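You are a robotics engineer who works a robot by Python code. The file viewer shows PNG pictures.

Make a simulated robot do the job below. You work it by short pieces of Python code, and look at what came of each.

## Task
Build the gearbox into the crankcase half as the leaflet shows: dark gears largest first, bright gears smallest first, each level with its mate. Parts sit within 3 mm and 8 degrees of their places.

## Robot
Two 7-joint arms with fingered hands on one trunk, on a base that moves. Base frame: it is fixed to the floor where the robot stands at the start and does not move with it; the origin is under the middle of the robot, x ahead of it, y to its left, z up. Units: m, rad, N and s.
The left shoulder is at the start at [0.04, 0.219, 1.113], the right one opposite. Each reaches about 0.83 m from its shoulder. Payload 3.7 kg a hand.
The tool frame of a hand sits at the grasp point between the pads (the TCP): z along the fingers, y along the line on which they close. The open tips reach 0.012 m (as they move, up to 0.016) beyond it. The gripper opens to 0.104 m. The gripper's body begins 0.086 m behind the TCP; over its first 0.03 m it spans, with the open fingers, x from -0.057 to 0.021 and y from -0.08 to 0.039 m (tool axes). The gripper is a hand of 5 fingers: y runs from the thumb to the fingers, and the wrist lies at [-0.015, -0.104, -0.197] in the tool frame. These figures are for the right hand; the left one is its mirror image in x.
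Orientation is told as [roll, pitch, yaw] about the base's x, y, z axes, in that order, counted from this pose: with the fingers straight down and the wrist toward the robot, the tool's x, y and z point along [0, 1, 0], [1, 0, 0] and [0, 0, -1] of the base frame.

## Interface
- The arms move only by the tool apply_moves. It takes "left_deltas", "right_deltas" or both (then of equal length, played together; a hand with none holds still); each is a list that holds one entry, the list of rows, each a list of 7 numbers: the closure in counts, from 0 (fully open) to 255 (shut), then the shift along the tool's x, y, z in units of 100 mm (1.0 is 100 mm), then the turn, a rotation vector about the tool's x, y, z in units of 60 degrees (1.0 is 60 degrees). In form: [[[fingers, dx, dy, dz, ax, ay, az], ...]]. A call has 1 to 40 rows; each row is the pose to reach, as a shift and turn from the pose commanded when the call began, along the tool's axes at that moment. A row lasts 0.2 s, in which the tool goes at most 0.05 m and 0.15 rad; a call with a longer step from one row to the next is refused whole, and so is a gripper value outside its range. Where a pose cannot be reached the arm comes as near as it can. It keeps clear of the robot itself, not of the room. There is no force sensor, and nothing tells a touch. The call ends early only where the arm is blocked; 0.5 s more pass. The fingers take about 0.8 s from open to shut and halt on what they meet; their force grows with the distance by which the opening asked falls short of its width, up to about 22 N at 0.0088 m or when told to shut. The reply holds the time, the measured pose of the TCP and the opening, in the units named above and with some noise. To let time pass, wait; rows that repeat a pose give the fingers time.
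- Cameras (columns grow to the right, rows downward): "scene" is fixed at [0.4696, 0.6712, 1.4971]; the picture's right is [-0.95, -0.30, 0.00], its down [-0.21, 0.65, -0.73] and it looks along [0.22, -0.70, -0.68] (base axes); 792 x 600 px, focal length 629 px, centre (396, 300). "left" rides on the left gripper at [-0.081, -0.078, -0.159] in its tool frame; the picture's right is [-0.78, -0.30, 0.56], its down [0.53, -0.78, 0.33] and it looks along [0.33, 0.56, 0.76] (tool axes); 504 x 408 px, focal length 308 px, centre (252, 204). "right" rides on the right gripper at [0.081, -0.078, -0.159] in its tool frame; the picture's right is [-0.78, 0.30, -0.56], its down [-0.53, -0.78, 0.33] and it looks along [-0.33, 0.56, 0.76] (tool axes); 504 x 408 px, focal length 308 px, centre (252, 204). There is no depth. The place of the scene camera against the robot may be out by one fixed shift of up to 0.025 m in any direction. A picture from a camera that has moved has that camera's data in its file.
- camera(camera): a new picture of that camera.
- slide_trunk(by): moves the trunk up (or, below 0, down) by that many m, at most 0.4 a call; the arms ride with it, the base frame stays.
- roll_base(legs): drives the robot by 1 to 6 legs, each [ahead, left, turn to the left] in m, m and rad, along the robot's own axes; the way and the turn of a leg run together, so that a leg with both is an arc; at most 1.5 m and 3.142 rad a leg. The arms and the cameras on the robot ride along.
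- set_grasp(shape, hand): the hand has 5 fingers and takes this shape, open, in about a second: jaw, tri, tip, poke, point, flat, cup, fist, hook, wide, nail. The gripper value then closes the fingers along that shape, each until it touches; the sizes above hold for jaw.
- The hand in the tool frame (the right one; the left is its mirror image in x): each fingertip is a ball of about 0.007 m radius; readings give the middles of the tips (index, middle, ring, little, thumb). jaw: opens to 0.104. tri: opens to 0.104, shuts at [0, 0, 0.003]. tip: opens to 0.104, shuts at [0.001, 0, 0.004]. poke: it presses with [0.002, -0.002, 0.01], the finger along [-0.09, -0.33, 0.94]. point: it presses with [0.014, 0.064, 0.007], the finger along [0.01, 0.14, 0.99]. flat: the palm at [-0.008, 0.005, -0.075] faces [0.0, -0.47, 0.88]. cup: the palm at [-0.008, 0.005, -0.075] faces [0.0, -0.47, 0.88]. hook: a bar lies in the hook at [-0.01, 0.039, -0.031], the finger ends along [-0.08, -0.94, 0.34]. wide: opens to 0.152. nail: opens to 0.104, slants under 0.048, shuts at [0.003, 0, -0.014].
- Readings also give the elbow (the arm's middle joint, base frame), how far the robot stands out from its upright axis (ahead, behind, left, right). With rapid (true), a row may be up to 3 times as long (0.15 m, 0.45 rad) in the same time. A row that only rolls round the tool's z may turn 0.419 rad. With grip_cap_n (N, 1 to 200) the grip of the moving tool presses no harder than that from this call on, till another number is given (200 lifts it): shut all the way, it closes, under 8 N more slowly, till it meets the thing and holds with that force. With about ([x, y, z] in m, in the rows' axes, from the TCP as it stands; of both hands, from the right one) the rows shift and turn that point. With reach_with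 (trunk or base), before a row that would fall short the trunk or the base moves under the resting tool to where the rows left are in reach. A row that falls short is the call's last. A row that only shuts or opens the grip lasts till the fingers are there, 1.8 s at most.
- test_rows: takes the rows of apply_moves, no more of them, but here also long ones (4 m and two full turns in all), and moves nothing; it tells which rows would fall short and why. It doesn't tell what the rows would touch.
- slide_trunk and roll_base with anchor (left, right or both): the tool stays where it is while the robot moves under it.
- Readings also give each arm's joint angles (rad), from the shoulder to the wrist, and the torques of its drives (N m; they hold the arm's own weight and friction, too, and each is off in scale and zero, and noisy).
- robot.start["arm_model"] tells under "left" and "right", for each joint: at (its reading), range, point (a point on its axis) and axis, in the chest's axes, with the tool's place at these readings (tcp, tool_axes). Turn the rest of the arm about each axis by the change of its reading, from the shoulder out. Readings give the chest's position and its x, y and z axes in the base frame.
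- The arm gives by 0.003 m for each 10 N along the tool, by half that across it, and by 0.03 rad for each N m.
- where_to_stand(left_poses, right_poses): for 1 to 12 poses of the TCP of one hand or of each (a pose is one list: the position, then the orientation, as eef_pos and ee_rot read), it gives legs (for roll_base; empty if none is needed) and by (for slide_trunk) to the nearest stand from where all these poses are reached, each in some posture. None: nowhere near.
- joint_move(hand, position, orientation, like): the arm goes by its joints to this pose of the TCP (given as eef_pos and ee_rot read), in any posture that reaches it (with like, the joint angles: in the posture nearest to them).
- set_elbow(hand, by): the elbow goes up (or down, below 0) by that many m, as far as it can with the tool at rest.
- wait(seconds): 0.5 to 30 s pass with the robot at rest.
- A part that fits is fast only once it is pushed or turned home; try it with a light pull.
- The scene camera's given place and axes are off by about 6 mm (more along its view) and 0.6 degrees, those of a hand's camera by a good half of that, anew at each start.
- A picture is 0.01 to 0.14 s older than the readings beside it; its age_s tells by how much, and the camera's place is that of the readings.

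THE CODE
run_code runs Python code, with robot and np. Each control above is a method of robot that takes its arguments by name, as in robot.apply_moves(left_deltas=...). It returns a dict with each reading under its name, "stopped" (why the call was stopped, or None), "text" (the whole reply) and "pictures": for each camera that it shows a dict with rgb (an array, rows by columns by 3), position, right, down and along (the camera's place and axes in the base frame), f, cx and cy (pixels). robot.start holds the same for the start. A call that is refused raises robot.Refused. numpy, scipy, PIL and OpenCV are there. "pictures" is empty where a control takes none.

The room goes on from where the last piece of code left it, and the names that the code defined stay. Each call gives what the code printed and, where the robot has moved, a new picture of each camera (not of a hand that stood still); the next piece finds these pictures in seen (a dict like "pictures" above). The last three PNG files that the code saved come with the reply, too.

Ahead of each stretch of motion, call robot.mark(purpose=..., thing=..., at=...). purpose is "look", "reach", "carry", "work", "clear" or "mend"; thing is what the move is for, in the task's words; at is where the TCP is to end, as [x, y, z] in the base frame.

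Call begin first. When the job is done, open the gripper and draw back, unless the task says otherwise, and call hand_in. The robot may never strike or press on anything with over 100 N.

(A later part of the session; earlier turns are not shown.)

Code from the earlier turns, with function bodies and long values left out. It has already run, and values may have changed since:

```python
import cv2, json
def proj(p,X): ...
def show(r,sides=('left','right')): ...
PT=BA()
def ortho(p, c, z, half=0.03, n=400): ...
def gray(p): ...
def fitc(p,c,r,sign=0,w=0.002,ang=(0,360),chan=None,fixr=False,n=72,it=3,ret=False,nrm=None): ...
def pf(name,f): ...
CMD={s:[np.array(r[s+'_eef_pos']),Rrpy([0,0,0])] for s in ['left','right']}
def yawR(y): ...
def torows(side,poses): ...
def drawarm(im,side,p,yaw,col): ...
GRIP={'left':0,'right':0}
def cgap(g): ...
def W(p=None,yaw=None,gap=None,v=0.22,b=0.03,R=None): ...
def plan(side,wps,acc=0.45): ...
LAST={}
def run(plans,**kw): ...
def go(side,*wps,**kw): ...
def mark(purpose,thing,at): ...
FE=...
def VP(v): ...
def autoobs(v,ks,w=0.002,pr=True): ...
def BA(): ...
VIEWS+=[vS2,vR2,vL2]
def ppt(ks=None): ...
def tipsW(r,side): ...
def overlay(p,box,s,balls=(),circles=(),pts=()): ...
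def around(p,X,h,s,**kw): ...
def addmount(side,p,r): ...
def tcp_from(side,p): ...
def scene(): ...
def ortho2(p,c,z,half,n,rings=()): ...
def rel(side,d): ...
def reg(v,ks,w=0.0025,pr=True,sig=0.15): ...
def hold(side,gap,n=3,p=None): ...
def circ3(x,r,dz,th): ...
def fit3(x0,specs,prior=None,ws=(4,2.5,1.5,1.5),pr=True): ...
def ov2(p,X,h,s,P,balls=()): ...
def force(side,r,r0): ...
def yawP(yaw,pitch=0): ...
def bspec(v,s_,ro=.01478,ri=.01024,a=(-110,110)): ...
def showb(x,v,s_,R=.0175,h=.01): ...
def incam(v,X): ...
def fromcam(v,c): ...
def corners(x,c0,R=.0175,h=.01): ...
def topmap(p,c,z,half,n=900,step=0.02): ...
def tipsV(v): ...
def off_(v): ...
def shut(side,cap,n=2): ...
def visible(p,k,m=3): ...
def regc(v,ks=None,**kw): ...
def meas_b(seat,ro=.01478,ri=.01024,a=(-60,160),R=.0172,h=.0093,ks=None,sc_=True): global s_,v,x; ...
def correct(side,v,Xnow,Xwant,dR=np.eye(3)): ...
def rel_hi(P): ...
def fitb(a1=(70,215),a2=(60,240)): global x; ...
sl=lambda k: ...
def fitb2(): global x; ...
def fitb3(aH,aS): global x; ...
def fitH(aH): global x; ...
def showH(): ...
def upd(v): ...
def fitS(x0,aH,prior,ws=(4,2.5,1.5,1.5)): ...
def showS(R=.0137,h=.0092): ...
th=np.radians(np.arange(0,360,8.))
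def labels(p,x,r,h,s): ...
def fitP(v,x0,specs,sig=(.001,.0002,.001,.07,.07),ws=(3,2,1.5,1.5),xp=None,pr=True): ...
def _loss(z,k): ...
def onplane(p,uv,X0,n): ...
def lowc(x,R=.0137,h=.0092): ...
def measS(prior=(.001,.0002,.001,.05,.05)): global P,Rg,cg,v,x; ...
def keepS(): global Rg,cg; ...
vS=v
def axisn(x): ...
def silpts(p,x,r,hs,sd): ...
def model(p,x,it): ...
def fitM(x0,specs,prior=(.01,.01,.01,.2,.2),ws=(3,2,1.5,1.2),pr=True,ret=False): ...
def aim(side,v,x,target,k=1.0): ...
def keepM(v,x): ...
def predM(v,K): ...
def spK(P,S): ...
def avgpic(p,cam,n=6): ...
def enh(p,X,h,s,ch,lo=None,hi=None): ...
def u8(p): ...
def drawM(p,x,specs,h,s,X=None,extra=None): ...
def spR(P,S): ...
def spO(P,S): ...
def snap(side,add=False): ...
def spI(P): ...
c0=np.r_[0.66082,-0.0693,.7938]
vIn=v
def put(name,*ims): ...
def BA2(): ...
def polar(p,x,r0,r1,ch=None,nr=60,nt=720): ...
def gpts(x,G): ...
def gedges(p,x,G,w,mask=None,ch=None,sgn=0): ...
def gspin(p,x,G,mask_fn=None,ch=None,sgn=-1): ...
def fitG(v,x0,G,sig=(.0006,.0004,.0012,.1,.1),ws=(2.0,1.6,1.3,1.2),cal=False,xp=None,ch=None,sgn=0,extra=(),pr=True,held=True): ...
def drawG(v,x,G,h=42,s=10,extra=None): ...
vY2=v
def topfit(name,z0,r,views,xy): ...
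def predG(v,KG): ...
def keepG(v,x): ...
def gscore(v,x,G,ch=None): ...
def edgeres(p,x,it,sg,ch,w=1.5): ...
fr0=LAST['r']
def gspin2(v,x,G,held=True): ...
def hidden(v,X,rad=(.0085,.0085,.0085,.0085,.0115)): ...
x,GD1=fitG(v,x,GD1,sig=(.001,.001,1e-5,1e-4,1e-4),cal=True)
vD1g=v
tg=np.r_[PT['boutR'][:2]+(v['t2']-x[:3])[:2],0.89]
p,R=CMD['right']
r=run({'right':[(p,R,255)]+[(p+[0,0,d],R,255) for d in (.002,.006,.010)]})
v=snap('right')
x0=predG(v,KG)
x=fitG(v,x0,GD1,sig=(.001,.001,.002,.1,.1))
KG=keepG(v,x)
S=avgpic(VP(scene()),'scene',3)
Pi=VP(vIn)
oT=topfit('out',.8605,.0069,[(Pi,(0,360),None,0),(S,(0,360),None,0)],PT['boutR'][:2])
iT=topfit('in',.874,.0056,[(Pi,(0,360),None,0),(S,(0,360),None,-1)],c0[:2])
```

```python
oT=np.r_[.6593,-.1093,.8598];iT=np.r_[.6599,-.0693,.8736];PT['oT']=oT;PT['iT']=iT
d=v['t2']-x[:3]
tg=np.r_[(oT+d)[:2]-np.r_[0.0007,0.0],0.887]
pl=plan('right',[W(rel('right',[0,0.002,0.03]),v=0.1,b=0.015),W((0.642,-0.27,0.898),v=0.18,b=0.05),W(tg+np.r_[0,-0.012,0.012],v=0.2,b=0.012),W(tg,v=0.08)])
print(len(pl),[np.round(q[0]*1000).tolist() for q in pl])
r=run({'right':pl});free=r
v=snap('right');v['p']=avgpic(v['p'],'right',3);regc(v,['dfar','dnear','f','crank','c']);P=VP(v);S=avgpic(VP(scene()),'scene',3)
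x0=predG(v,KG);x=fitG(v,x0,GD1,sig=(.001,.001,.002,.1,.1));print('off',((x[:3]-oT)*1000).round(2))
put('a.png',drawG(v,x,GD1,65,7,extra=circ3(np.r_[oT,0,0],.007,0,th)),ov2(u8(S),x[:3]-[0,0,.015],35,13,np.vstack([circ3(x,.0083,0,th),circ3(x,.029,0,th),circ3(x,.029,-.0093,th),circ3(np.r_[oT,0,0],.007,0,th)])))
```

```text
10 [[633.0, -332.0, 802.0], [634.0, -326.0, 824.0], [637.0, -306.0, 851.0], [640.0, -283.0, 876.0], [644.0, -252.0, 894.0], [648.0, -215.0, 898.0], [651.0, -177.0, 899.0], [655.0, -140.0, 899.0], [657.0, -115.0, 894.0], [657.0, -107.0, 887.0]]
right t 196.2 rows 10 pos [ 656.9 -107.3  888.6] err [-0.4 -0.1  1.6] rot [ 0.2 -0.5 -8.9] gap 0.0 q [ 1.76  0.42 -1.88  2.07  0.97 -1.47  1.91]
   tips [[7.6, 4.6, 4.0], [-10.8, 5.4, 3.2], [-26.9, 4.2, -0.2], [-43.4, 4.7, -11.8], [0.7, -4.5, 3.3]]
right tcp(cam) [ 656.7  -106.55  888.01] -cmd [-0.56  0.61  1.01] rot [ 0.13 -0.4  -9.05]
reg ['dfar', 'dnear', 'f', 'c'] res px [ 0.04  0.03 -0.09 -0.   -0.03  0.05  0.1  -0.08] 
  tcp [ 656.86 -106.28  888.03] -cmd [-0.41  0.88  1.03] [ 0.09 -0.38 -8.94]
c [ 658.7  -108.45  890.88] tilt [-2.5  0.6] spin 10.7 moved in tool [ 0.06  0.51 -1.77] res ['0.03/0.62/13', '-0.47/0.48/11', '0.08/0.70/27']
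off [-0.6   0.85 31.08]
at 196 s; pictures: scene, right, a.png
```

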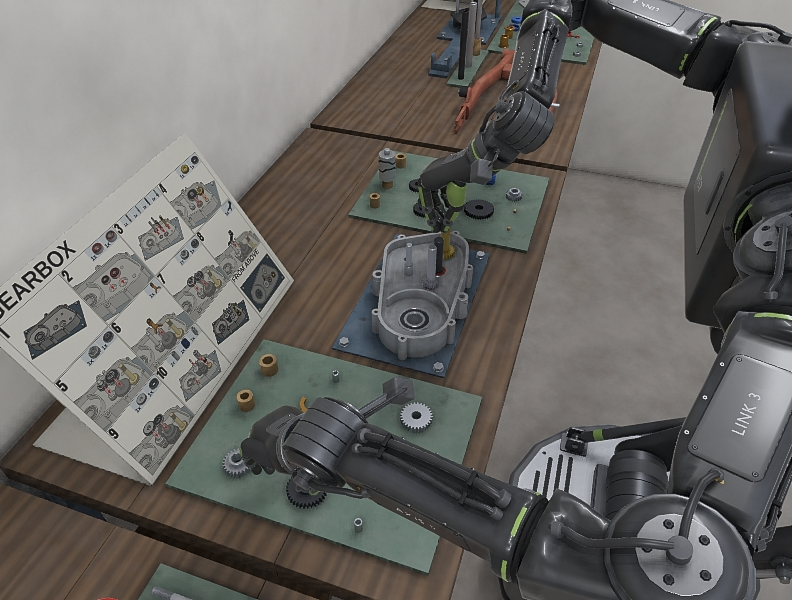

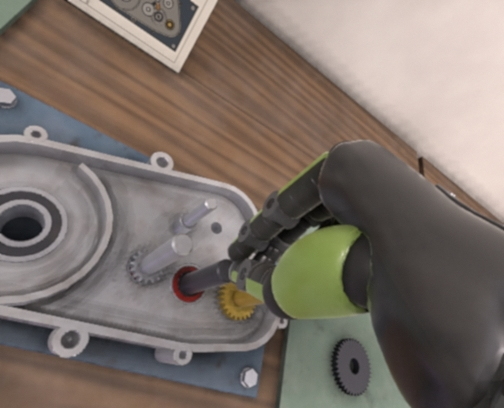

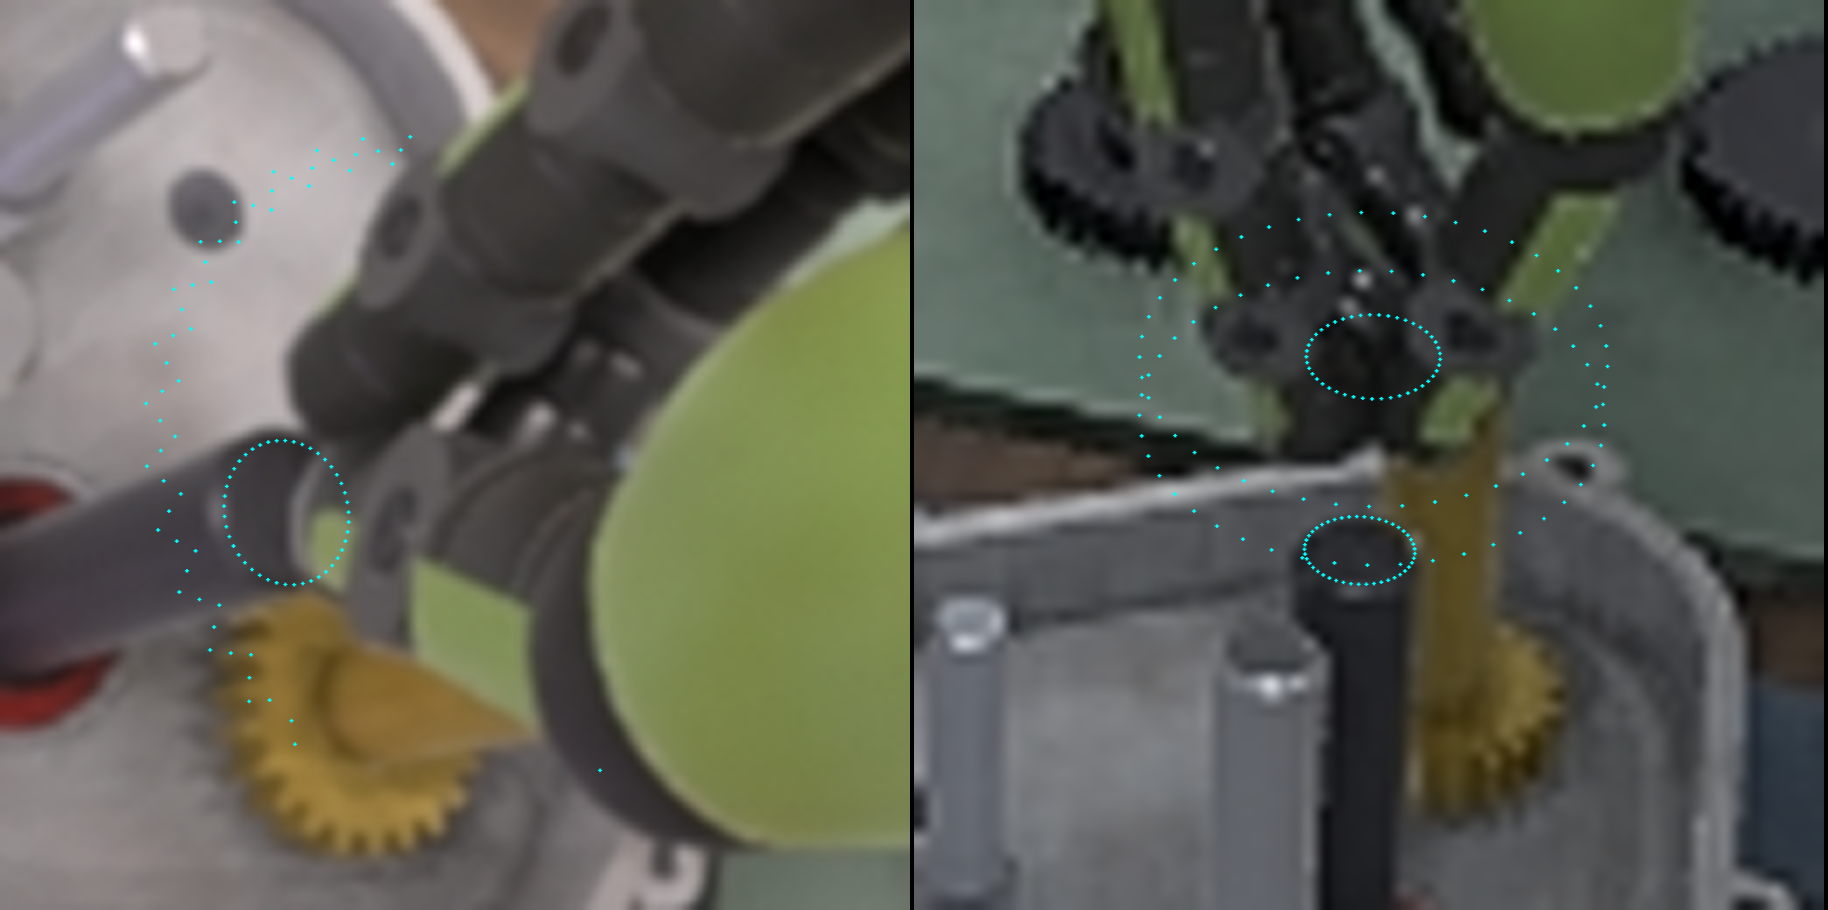

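```python
print([repr(float(q[2])) for q in pl])
print(r['text'])
f=fitc(P,PT['D1'],.0083,1,0.004);pf('D1 right cam',f);f2=fitc(S,PT['D1'],.0083,1,0.004);pf('D1 scene',f2)
put('a.png',around(u8(P),PT['D1'],45,9,circles=[(PT['D1'],.029)]),around(u8(S),PT['D1'],30,13,circles=[(PT['D1'],.029)]))
```

```text
['255.0', '255.0', '255.0', '255.0', '255.0', '255.0', '255.0', '255.0', '255.0', '255.0']
time_s: 196.2
left_eef_pos: [0.7125, 0.3336, 0.8129]
left_ee_rot: [-0.001, -0.005, -0.555]
left_finger_gap: 0.0398
left_shape: jaw
left_fingertips: [[-0.0063, 0.0273, 0.0042], [0.0105, 0.0275, 0.0041], [0.0268, 0.0272, -0.0003], [0.0418, 0.0287, -0.0123], [0.0003, -0.0282, 0.0038]]
left_joint angles: [0.946, 1.26, -1.112, 1.555, 1.63, -0.81, -0.401]
left_joint torques: [10.52, 7.31, 6.78, 1.85, 0.17, 0.93, 0.22]
left_elbow: [0.3461, 0.4578, 1.0586]
right_eef_pos: [0.6569, -0.1073, 0.8886]
right_ee_rot: [0.003, -0.009, -0.155]
right_finger_gap: 0.0
right_shape: jaw
right_fingertips: [[0.0076, 0.0046, 0.004], [-0.0108, 0.0054, 0.0032], [-0.0269, 0.0042, -0.0002], [-0.0434, 0.0047, -0.0118], [0.0007, -0.0045, 0.0033]]
right_joint angles: [1.759, 0.419, -1.878, 2.07, 0.97, -1.466, 1.906]
right_joint torques: [13.09, 0.7, 5.54, -0.48, -0.81, -0.09, 0.05]
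right_elbow: [0.5391, -0.3869, 1.1673]
right joints allow a turn about the tool's z of: [1.396, -4.363]
trunk travel left (down, up): [-0.355, 0.117]
robot x, y, heading: [0.2071, -0.0591, -0.003]
stands out: [0.574, 0.371, 0.58, 0.395]
chest position: [0.2089, -0.0565, 1.1168]
chest axes: [[1.0, -0.0001, -0.0018], [0.0001, 1.0, -0.0015], [0.0018, 0.0015, 1.0]]
D1 right cam [ 634.24 -332.21  780.28] d=15.73 e=0.11
D1 scene [ 634.17 -332.32  780.28] d=16.19 e=0.14
at 196 s; pictures: a.png
```

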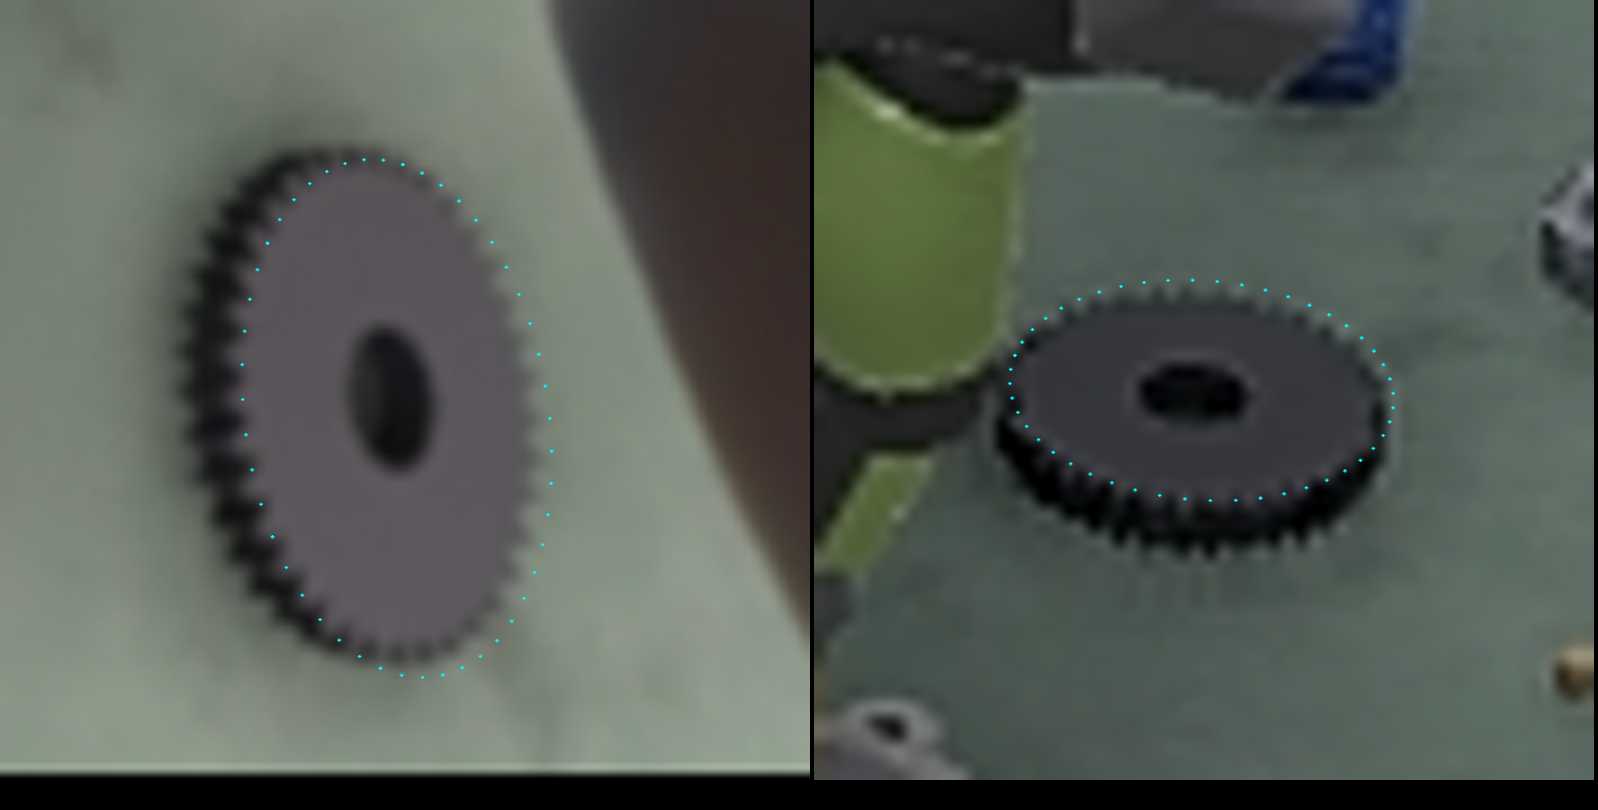

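```python
PT['D1']=np.r_[0.6342,-0.3323,PT['D1'][2]]
for w in VIEWS: w['obs'].pop('D1',None)
def sideview(v,x0,half=0.06,n=700,c=(0,-0.03)):
    """picture warped onto the tool's y-z plane at tool x=x0; right = +y, down = +z"""
    g=(np.arange(n)+0.5)/n*2*half-half
    X=v['t2']+np.stack([np.full((n,n),x0),c[0]+g[None,:]+0*g[:,None],c[1]+g[:,None]+0*g[None,:]],-1)@v['R2'].T
    uv=proj(VP(v),X).astype(np.float32)-0.5;im=cv2.remap(np.clip(v['p']['rgb'],0,255).astype(np.uint8),uv[...,0],uv[...,1],cv2.INTER_CUBIC)
    im=(255*(im/255.)**0.6).astype(np.uint8)
    T=lambda y,z:(int((y-c[0]+half)/2/half*n),int((z-c[1]+half)/2/half*n))
    for k in np.arange(-0.1,0.1,0.01):
        cv2.line(im,T(k,-1),T(k,1),(255,255,0),1) if abs(k)<half else None;cv2.line(im,T(-1,k),T(1,k),(255,255,0),1)
        cv2.putText(im,'%d'%round(k*1000),(T(k,0)[0]+2,12),0,.4,(255,0,0),1);cv2.putText(im,'%d'%round(k*1000),(2,T(0,k)[1]-2),0,.4,(255,0,0),1)
    for i in (0,4):
        t=v['r'][v['cam']+'_fingertips'][i];cv2.circle(im,T(t[1],t[2]),4,(255,0,255),-1)
    return im
put('a.png',sideview(vD1g,0.013),sideview(vD1g,0.009))
put('b.png',sideview(vY2,-0.013),sideview(vY2,-0.009))
```

```text
at 196 s; pictures: a.png, b.png
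```

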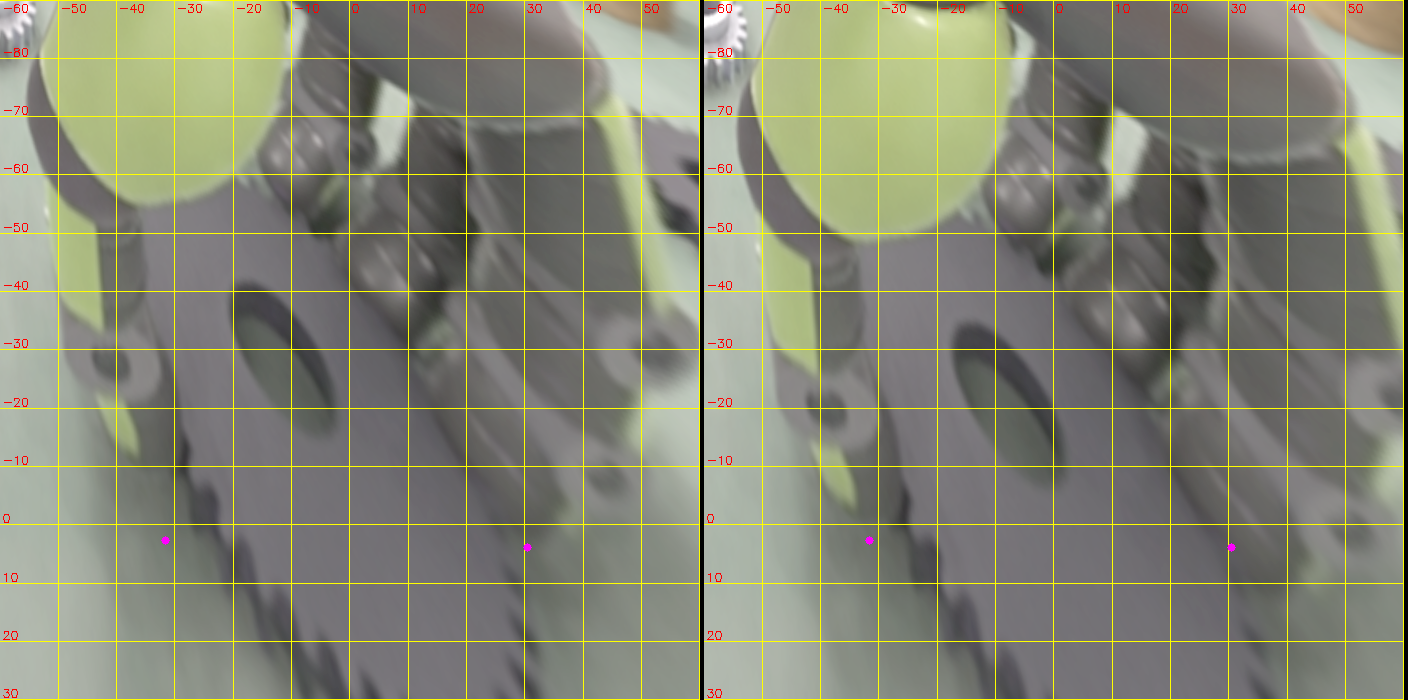

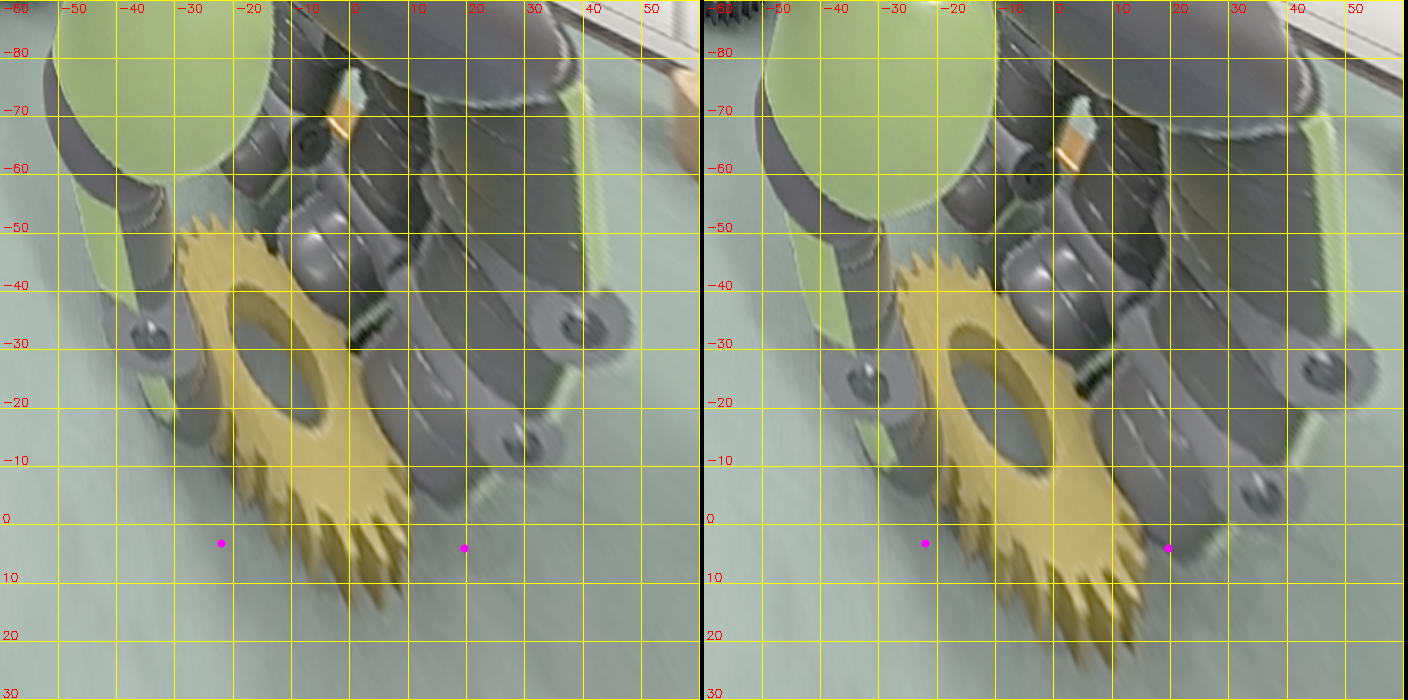

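```python
upd(vS)
put('a.png',sideview(vS,0.009,half=0.06,c=(0,-0.04)),sideview(vS,0.002,half=0.06,c=(0,-0.04)))
print(robot.start['text'][:3000])
```

```text
time_s: 0.0
left_eef_pos: [0.5833, 0.0867, 1.0807]
left_ee_rot: [0.001, 0.002, -0.001]
left_finger_gap: 0.1034
left_shape: jaw
left_fingertips: [[-0.0065, 0.0578, 0.0019], [0.0111, 0.0589, 0.0048], [0.0278, 0.0598, -0.0002], [0.0426, 0.0565, -0.0191], [0.0003, -0.0589, 0.0013]]
left_joint angles: [1.473, 0.278, -0.826, 1.456, 0.77, -1.859, 0.775]
left_joint torques: [17.74, 0.7, 4.52, 2.75, -0.69, 0.8, 0.25]
left_elbow: [0.3494, 0.289, 1.0979]
right_eef_pos: [0.414, -0.2677, 1.0896]
right_ee_rot: [0.002, 0.0, 0.001]
right_finger_gap: 0.1035
right_shape: jaw
right_fingertips: [[0.006, 0.058, 0.0034], [-0.0107, 0.0591, 0.0041], [-0.0289, 0.0583, -0.0003], [-0.0425, 0.0571, -0.0194], [0.0, -0.0593, 0.0024]]
right_joint angles: [-0.129, 2.199, 0.501, 2.152, 1.765, -1.033, 0.915]
right_joint torques: [6.88, 7.2, 4.6, -4.17, -0.54, 0.6, 0.07]
right_elbow: [0.0822, -0.4701, 1.3053]
trunk travel left (down, up): [-0.35, 0.121]
robot x, y, heading: [0.001, -0.0031, -0.002]
stands out: [0.66, 0.374, 0.368, 0.551]
chest position: [0.0018, -0.0017, 1.1112]
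chest axes: [[1.0, 0.0, -0.0017], [0.0, 1.0, 0.0011], [0.0017, -0.0011, 1.0]]
at 196 s; pictures: a.png
```

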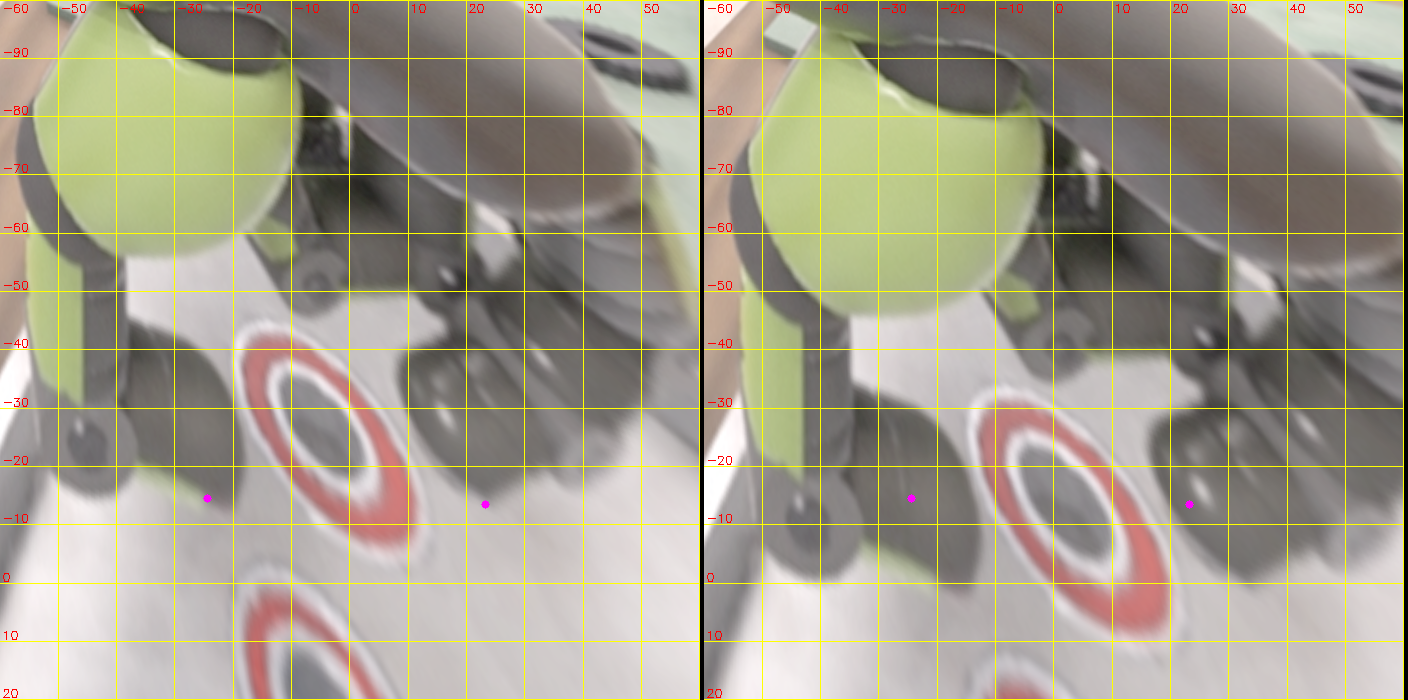

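```python
RD=yawR(42)
preD=np.r_[(PT['D1']-RD@np.r_[0.0015,-0.0007,0])[:2],0.806]
pl=plan('right',[W((0.654,-0.13,0.903),v=0.18,b=0.015),W((0.64,-0.27,0.895),yaw=25,gap=0.06,v=0.24,b=0.05),W(preD+np.r_[0,0.005,0.02],R=RD,v=0.2,b=0.015),W(preD,v=0.1)])
t=robot.test_rows(right_deltas=[torows('right',pl)]);print(t['text'][:100],len(pl));assert 'every row is in reach' in t['text']
mark('mend','largest dark gear',np.r_[preD[:2],0.763])
r=run({'right':pl})
r=robot.set_grasp(shape='nail',hand='right');LAST['r']=r;GRIP['right']=0;show(r,('right',))
v=snap('right');v['p']=avgpic(v['p'],'right',3);regc(v,['D1','D3','D4','b','c']);P=VP(v)
print('D1 in tool',(v['R2'].T@(PT['D1']-v['t2'])*1000).round(1))
put('a.png',u8(P)['rgb'])
```

```text
every row is in reach
right fingertips at the last pose, as now bent (base frame): [[0.634, -0.325,  12
right t 199.0 rows 12 pos [ 635.9 -333.5  805.8] err [ 0.2 -0.6 -0.2] rot [ 0.2  0.  41.8] gap 0.0606 q [ 1.7   1.28 -2.13  1.99  1.43 -0.52 -0.01]
   tips [[6.0, 37.4, 4.1], [-11.5, 37.5, 3.9], [-26.7, 38.1, 0.5], [-41.9, 38.7, -11.6], [-0.6, -37.7, 2.8]]
t 199.9 stopped None
right [ 0.6359 -0.3333  0.8062] [ 0.17  0.   41.77] gap 0.0918 nail q [ 1.7   1.28 -2.13  1.99  1.43 -0.52 -0.01]
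   tips [[-0.7, 58.4, 1.7], [-9.2, -4.8, -43.3], [-24.7, -7.1, -51.1], [-37.6, -9.2, -57.2], [0.2, -59.2, 3.0]]
right tcp(cam) [ 637.44 -332.4   805.97] -cmd [ 1.72  0.55 -0.03] rot [ 0.22  0.05 41.67]
reg ['D1', 'D4', 'b'] res px [ 0.07  0.59 -0.16 -0.4   0.07 -0.06] 
  tcp [ 637.55 -333.02  805.68] -cmd [ 1.82 -0.07 -0.32] [ 0.32  0.12 42.05]
D1 in tool [ 2.6 -1.9 25.4]
at 201 s; pictures: scene, right, a.png
```

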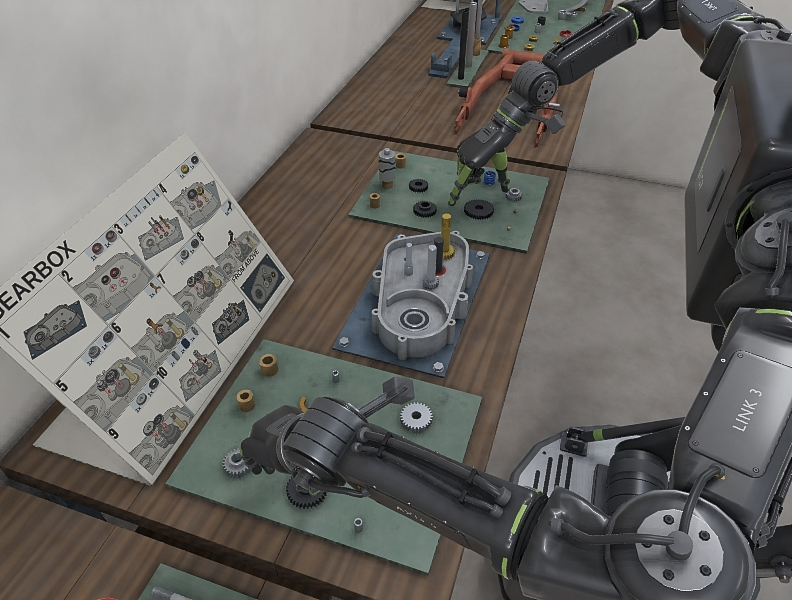

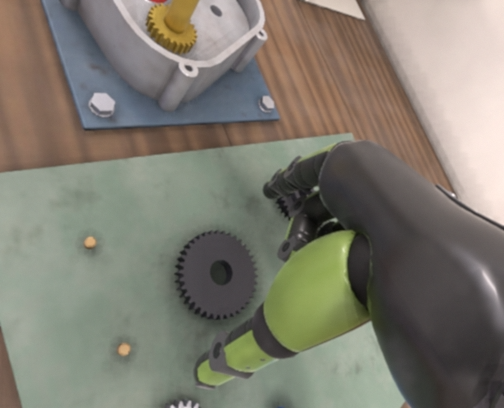

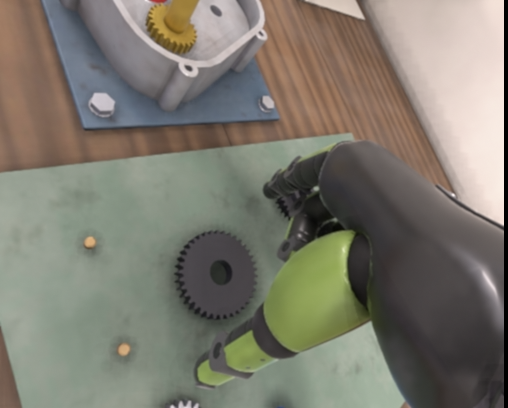

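```python
FE['NR']=(.0074,-1,None);FE['FR']=(.0074,-1,None);FE['peg']=(.0035,-1,[1,0,-1])
v['obs']={};v['dp']=np.zeros(6);autoobs(v,['NR','FR','peg','a','b','D1']);v['obs']={}
reg(v,['D1','b','a','NR','FR']);P=VP(v)
want=np.r_[(PT['D1']-RD@np.r_[0.001,-0.0007,0])[:2],0.7685]
p=want-off_(v)*[.7,.7,0];fr0=LAST['r']
r=go('right',W(np.r_[p[:2],0.795],gap=0.064,v=0.05,b=0.004),W(p,gap=0.060,v=0.06));print('F',force('right',r,fr0).round(1))
v=snap('right');v['p']=avgpic(v['p'],'right',3);regc(v,['D1','b','a','NR','FR']);P=VP(v)
print('D1 in tool',(v['R2'].T@(PT['D1']-v['t2'])*1000).round(1),'tips z',(tipsV(v)[:,2]*1000-771.05).round(1))
put('a.png',around(u8(P),PT['D1'],90,5,pts=tipsV(v)),sideview(v,0.009,half=0.07,c=(0,-0.04),n=900))
```

```text
NR [0.77 0.73] d=14.0 e=0.18;  FR [0.84 0.52] d=14.3 e=0.18;  peg [0.12 0.48] d=5.9 e=0.07;  a [0.59 0.86] d=4.5 e=0.12;  b [0.9  0.69] d=4.9 e=0.11;  D1 [0.22 0.99] d=16.6 e=0.06;
reg ['D1', 'b', 'a', 'NR', 'FR'] res px [ 0.22  0.03 -0.26  0.03  0.31  0.21 -0.06 -0.09 -0.14 -0.14] 
  tcp [ 636.81 -333.22  806.46] -cmd [ 1.09 -0.27  0.46] [ 0.16  0.18 41.75]
right t 204.5 rows 4 pos [ 634.6 -330.6  771.2] err [-0.   1.8  2.7] rot [ 0.2  0.3 42.3] gap 0.06 q [ 1.61  1.24 -2.14  1.94  1.36 -0.43  0.02]
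   tips [[0.1, 37.3, -5.2], [-9.3, -3.5, -47.2], [-23.9, -7.0, -54.6], [-37.4, -8.0, -61.4], [-1.0, -38.8, -6.1]]
F [-2.2 -1.5  5.9]
right tcp(cam) [ 636.38 -330.99  772.43] -cmd [1.75 1.4  3.93] rot [ 0.09  0.29 42.24]
reg ['D1', 'b', 'NR', 'FR'] res px [ 0.03  0.09 -0.2   0.07  0.1  -0.12  0.03 -0.03] 
  tcp [ 635.47 -332.08  772.03] -cmd [0.85 0.3  3.53] [ 0.06  0.38 42.21]
D1 in tool [ 0.7 -1.1 -8.2] tips z [ 5.9 48.2 55.6 62.4  7.3]
at 204 s; pictures: scene, right, a.png
```

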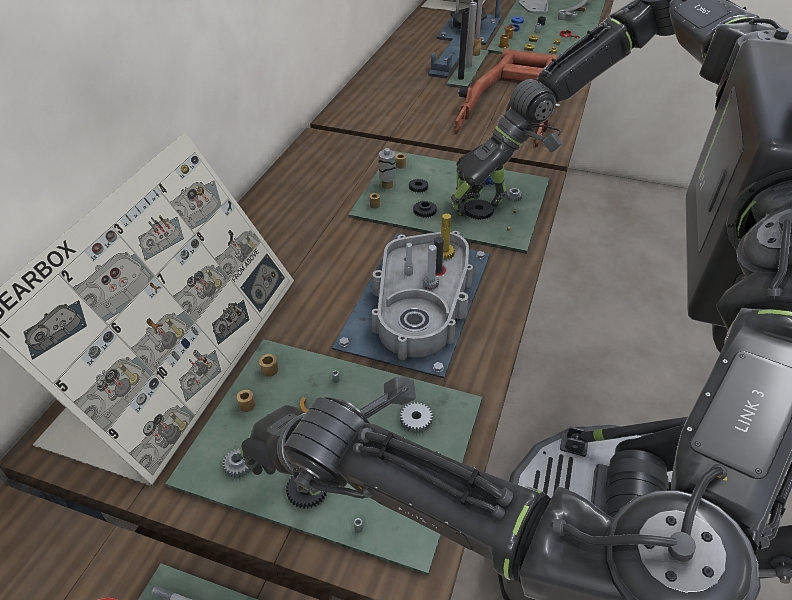

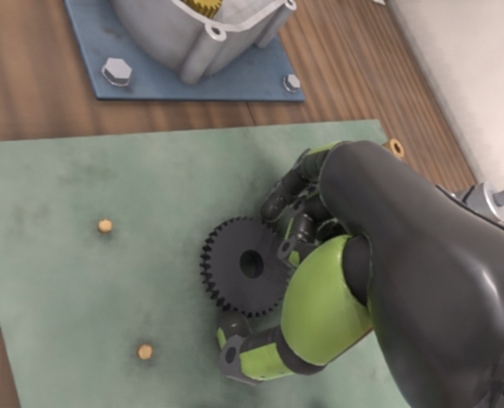

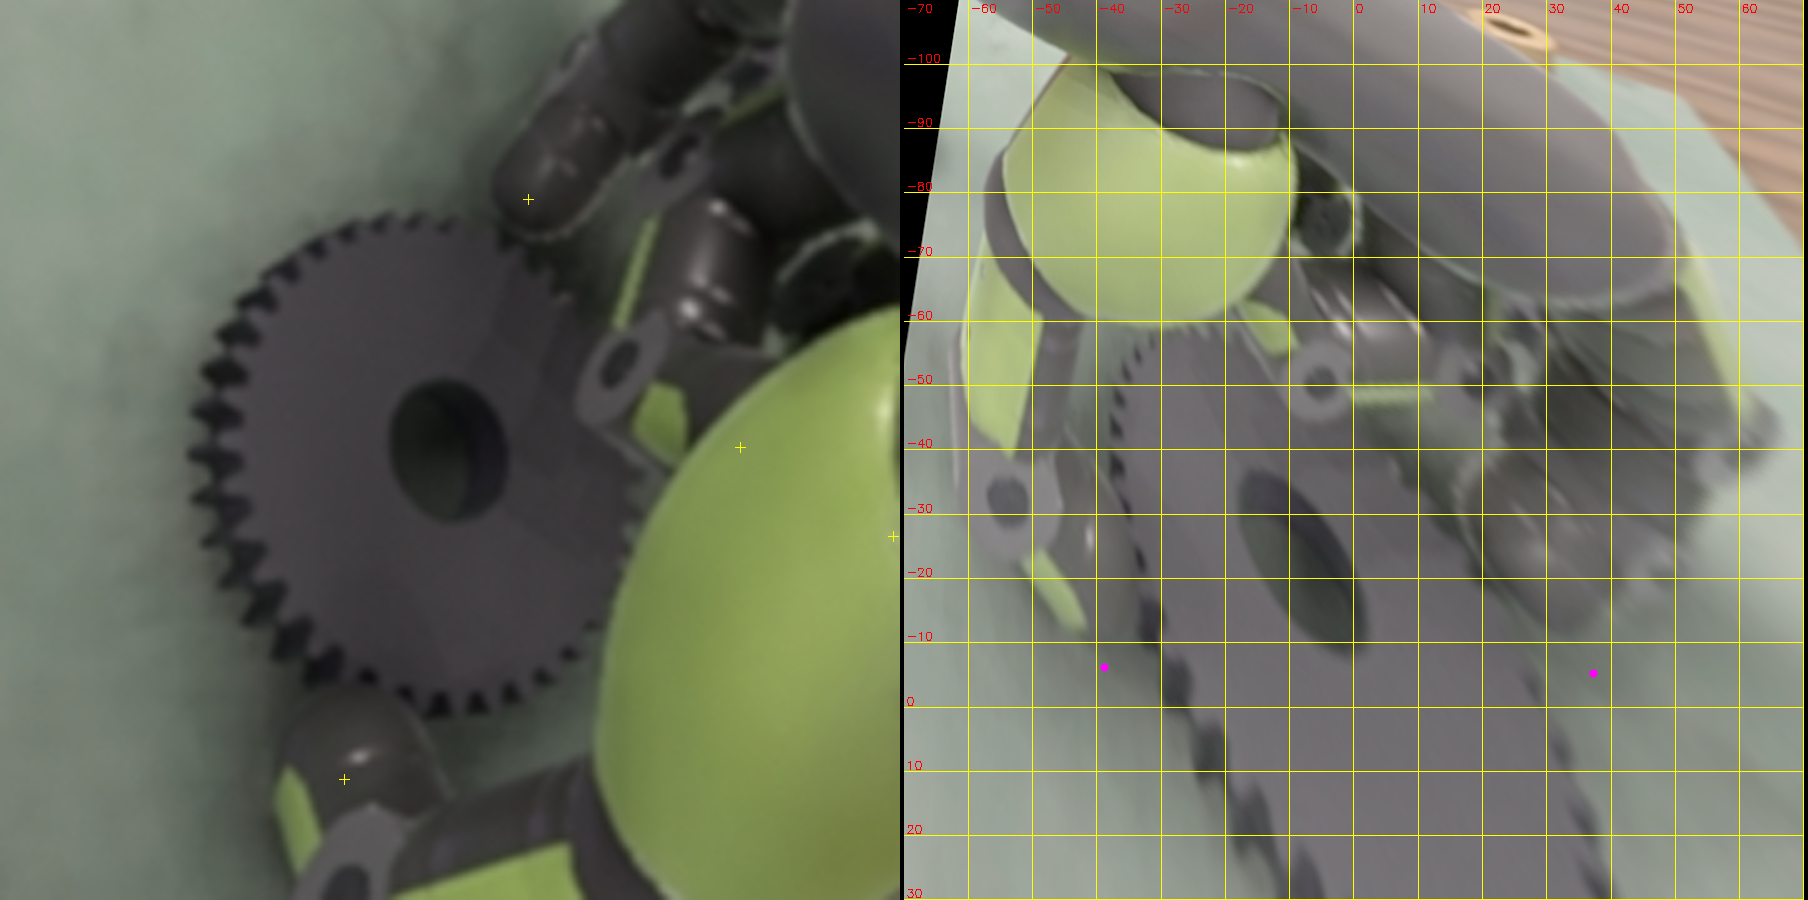

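```python
p,R=CMD['right'];p=p+np.r_[-0.0002,0,0]
Z=lambda z:np.r_[p[:2],z]
r=run({'right':[(Z(.7680),R,cgap(.055)),(Z(.7655),R,cgap(.050)),(Z(.7635),R,255),(Z(.7632),R,255),(Z(.7632),R,255)]},grip_cap_n=10);print('F',force('right',r,fr0).round(1))
v=snap('right');v['p']=avgpic(v['p'],'right',3);regc(v,['b','a','NR','FR','peg']);P=VP(v)
x=np.r_[PT['D1'],0,0,0];x[5]=gspin2(v,x,GD1)
x=fitG(v,x,GD1,sig=(.003,.003,.0003,.03,.03));print('in tool',(v['R2'].T@(x[:3]-v['t2'])*1000).round(1),'tips z',(tipsV(v)[:,2]*1000-771.05).round(1))
put('a.png',drawG(v,x,GD1,75,6),sideview(v,0.009,half=0.07,c=(0,-0.04),n=900))
```

```text
right t 206.1 rows 5 pos [ 635.5 -332.6  766.6] err [ 1.1 -0.2  3.4] rot [ 0.   0.1 42.2] gap 0.054 q [ 1.6   1.23 -2.14  1.93  1.36 -0.41  0.02]
   tips [[1.2, 30.7, -9.0], [-7.7, -1.8, -59.0], [-25.5, -7.7, -63.4], [-36.1, -7.2, -70.3], [0.6, -32.3, -9.7]]
F [-0.8 -1.5  7. ]
right tcp(cam) [ 635.12 -333.03  767.43] -cmd [ 0.69 -0.64  4.23] rot [3.000e-02 1.300e-01 4.224e+01]
reg ['b', 'NR', 'FR', 'peg'] res px [-0.16  0.08 -0.4  -0.06  0.36  0.17  0.24 -0.11] 
  tcp [ 636.41 -332.61  766.66] -cmd [ 1.98 -0.22  3.46] [-0.08  0.17 42.22]
c [ 634.62 -331.    780.33] tilt [-2.5 -0.6] spin 8.4 moved in tool [ 0.68  1.18 -0.05] res ['-0.01/0.16/19', '-0.02/0.30/17', '0.06/0.33/42', '0.03/0.16/36']
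in tool [  2.4  -0.3 -13.7] tips z [ 4.5 54.6 59.1 66.   5.4]
at 206 s; pictures: scene, right, a.png
```

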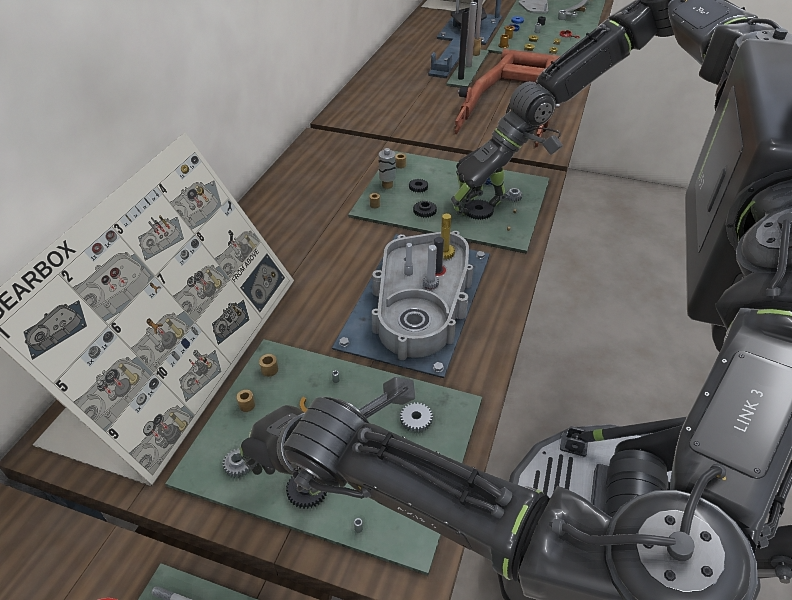

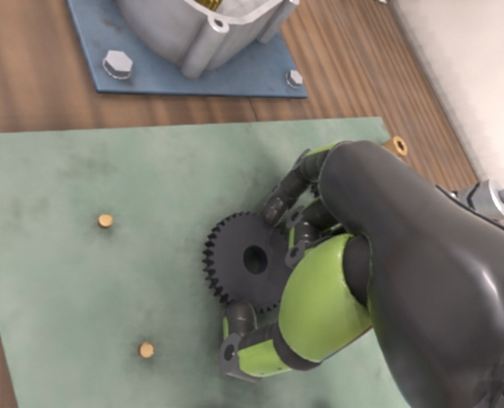

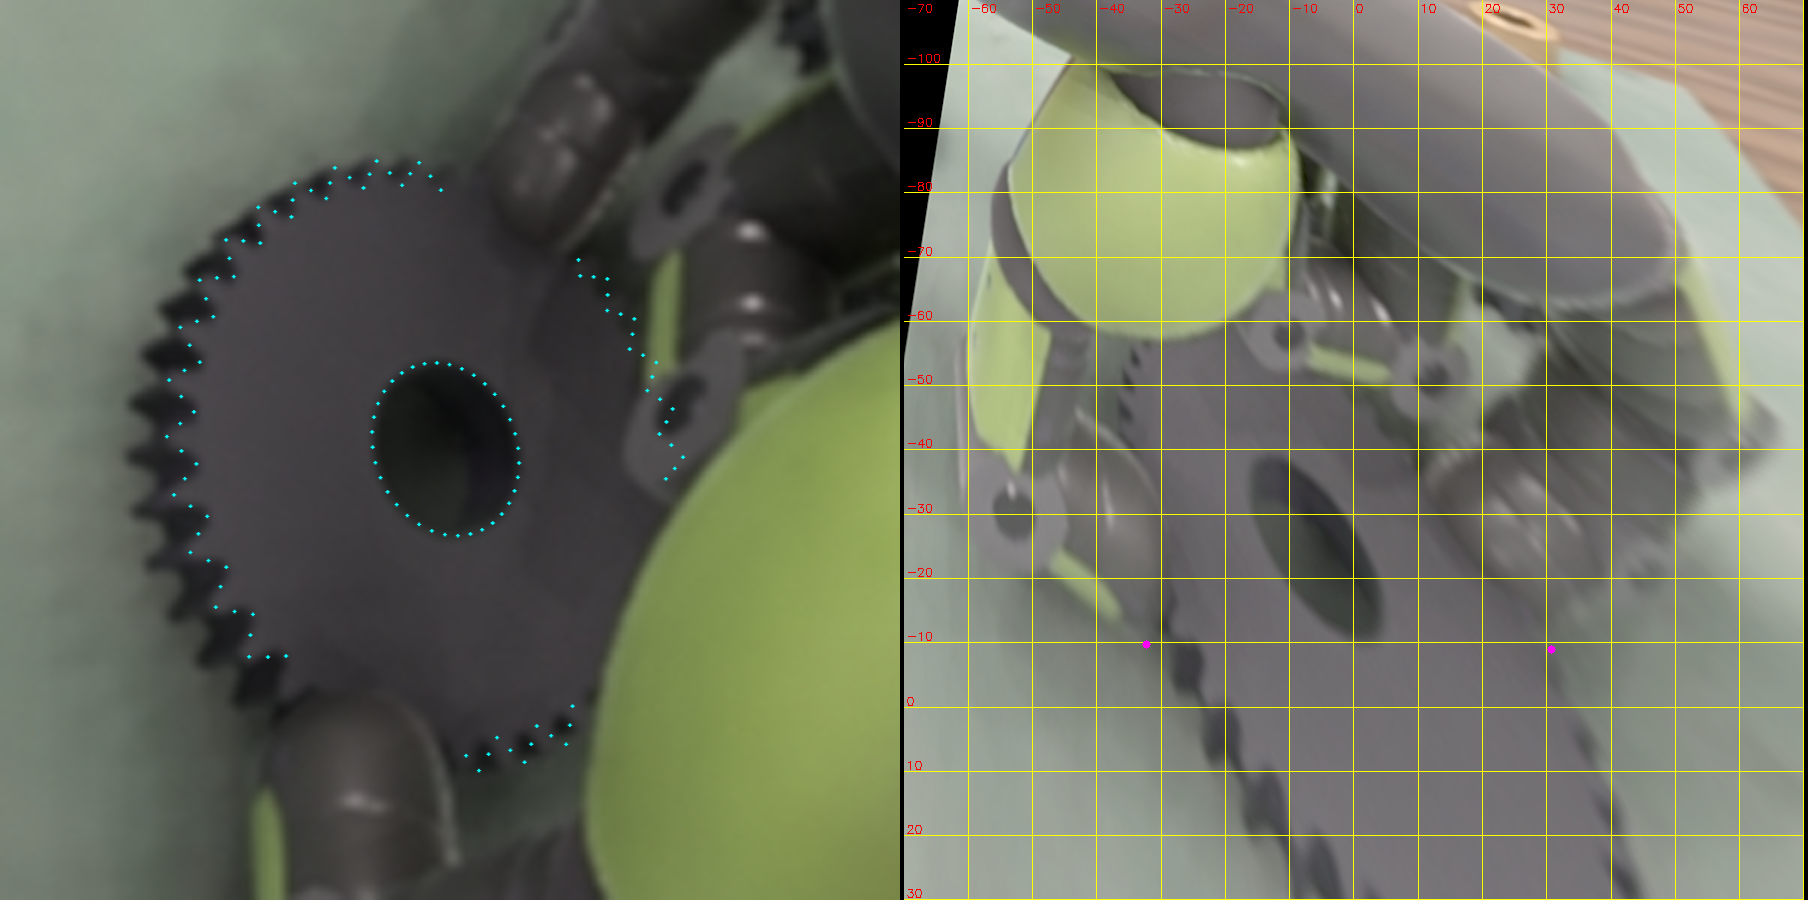

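```python
bias=x[3:5].copy();x[3:5]=0;KG=keepG(v,x);vD1g=v
p,R=CMD['right']
mark('carry','largest dark gear',np.r_[oT[:2],0.84])
r=run({'right':[(p+[0,0,d],R,255) for d in (.002,.005,.010,.017,.025,.033,.039)]})
v=snap('right');v['p']=avgpic(v['p'],'right',3);regc(v,['b','a','NR','FR','peg']);P=VP(v);S=avgpic(VP(scene()),'scene',3)
x0=predG(v,KG);x=fitG(v,x0,GD1,sig=(.001,.001,.002,.1,.1))
put('a.png',drawG(v,x,GD1,75,6),ov2(u8(S),x[:3],30,15,np.vstack([circ3(x,.0083,0,th),circ3(x,.029,0,th),circ3(x,.029,-.0093,th)])))
```

```text
right t 207.8 rows 7 pos [ 633.8 -332.2  802.2] err [-0.6  0.2  0. ] rot [ 0.1  0.  42.2] gap 0.0536 q [ 1.67  1.29 -2.1   1.99  1.43 -0.52 -0.02]
   tips [[1.1, 29.8, -9.8], [-7.7, -1.8, -59.0], [-25.8, -4.9, -65.5], [-37.4, -6.2, -70.5], [0.6, -32.3, -9.7]]
right tcp(cam) [ 634.85 -332.1   802.76] -cmd [0.43 0.28 0.56] rot [1.800e-01 2.000e-02 4.224e+01]
reg ['b', 'a', 'NR', 'FR', 'peg'] res px [-0.1   0.1   0.32  0.04 -0.58  0.02  0.01  0.02  0.19 -0.12] 
  tcp [ 635.56 -333.02  801.87] -cmd [ 1.13 -0.63 -0.33] [ 0.1   0.06 42.15]
c [ 633.63 -331.12  816.37] tilt [-3.2 -0.8] spin 8.0 moved in tool [ 0.35  0.11 -0.83] res ['-0.05/0.37/18', '-0.11/0.33/20', '0.10/0.31/42', '0.15/0.22/36']
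at 208 s; pictures: scene, right, a.png
```

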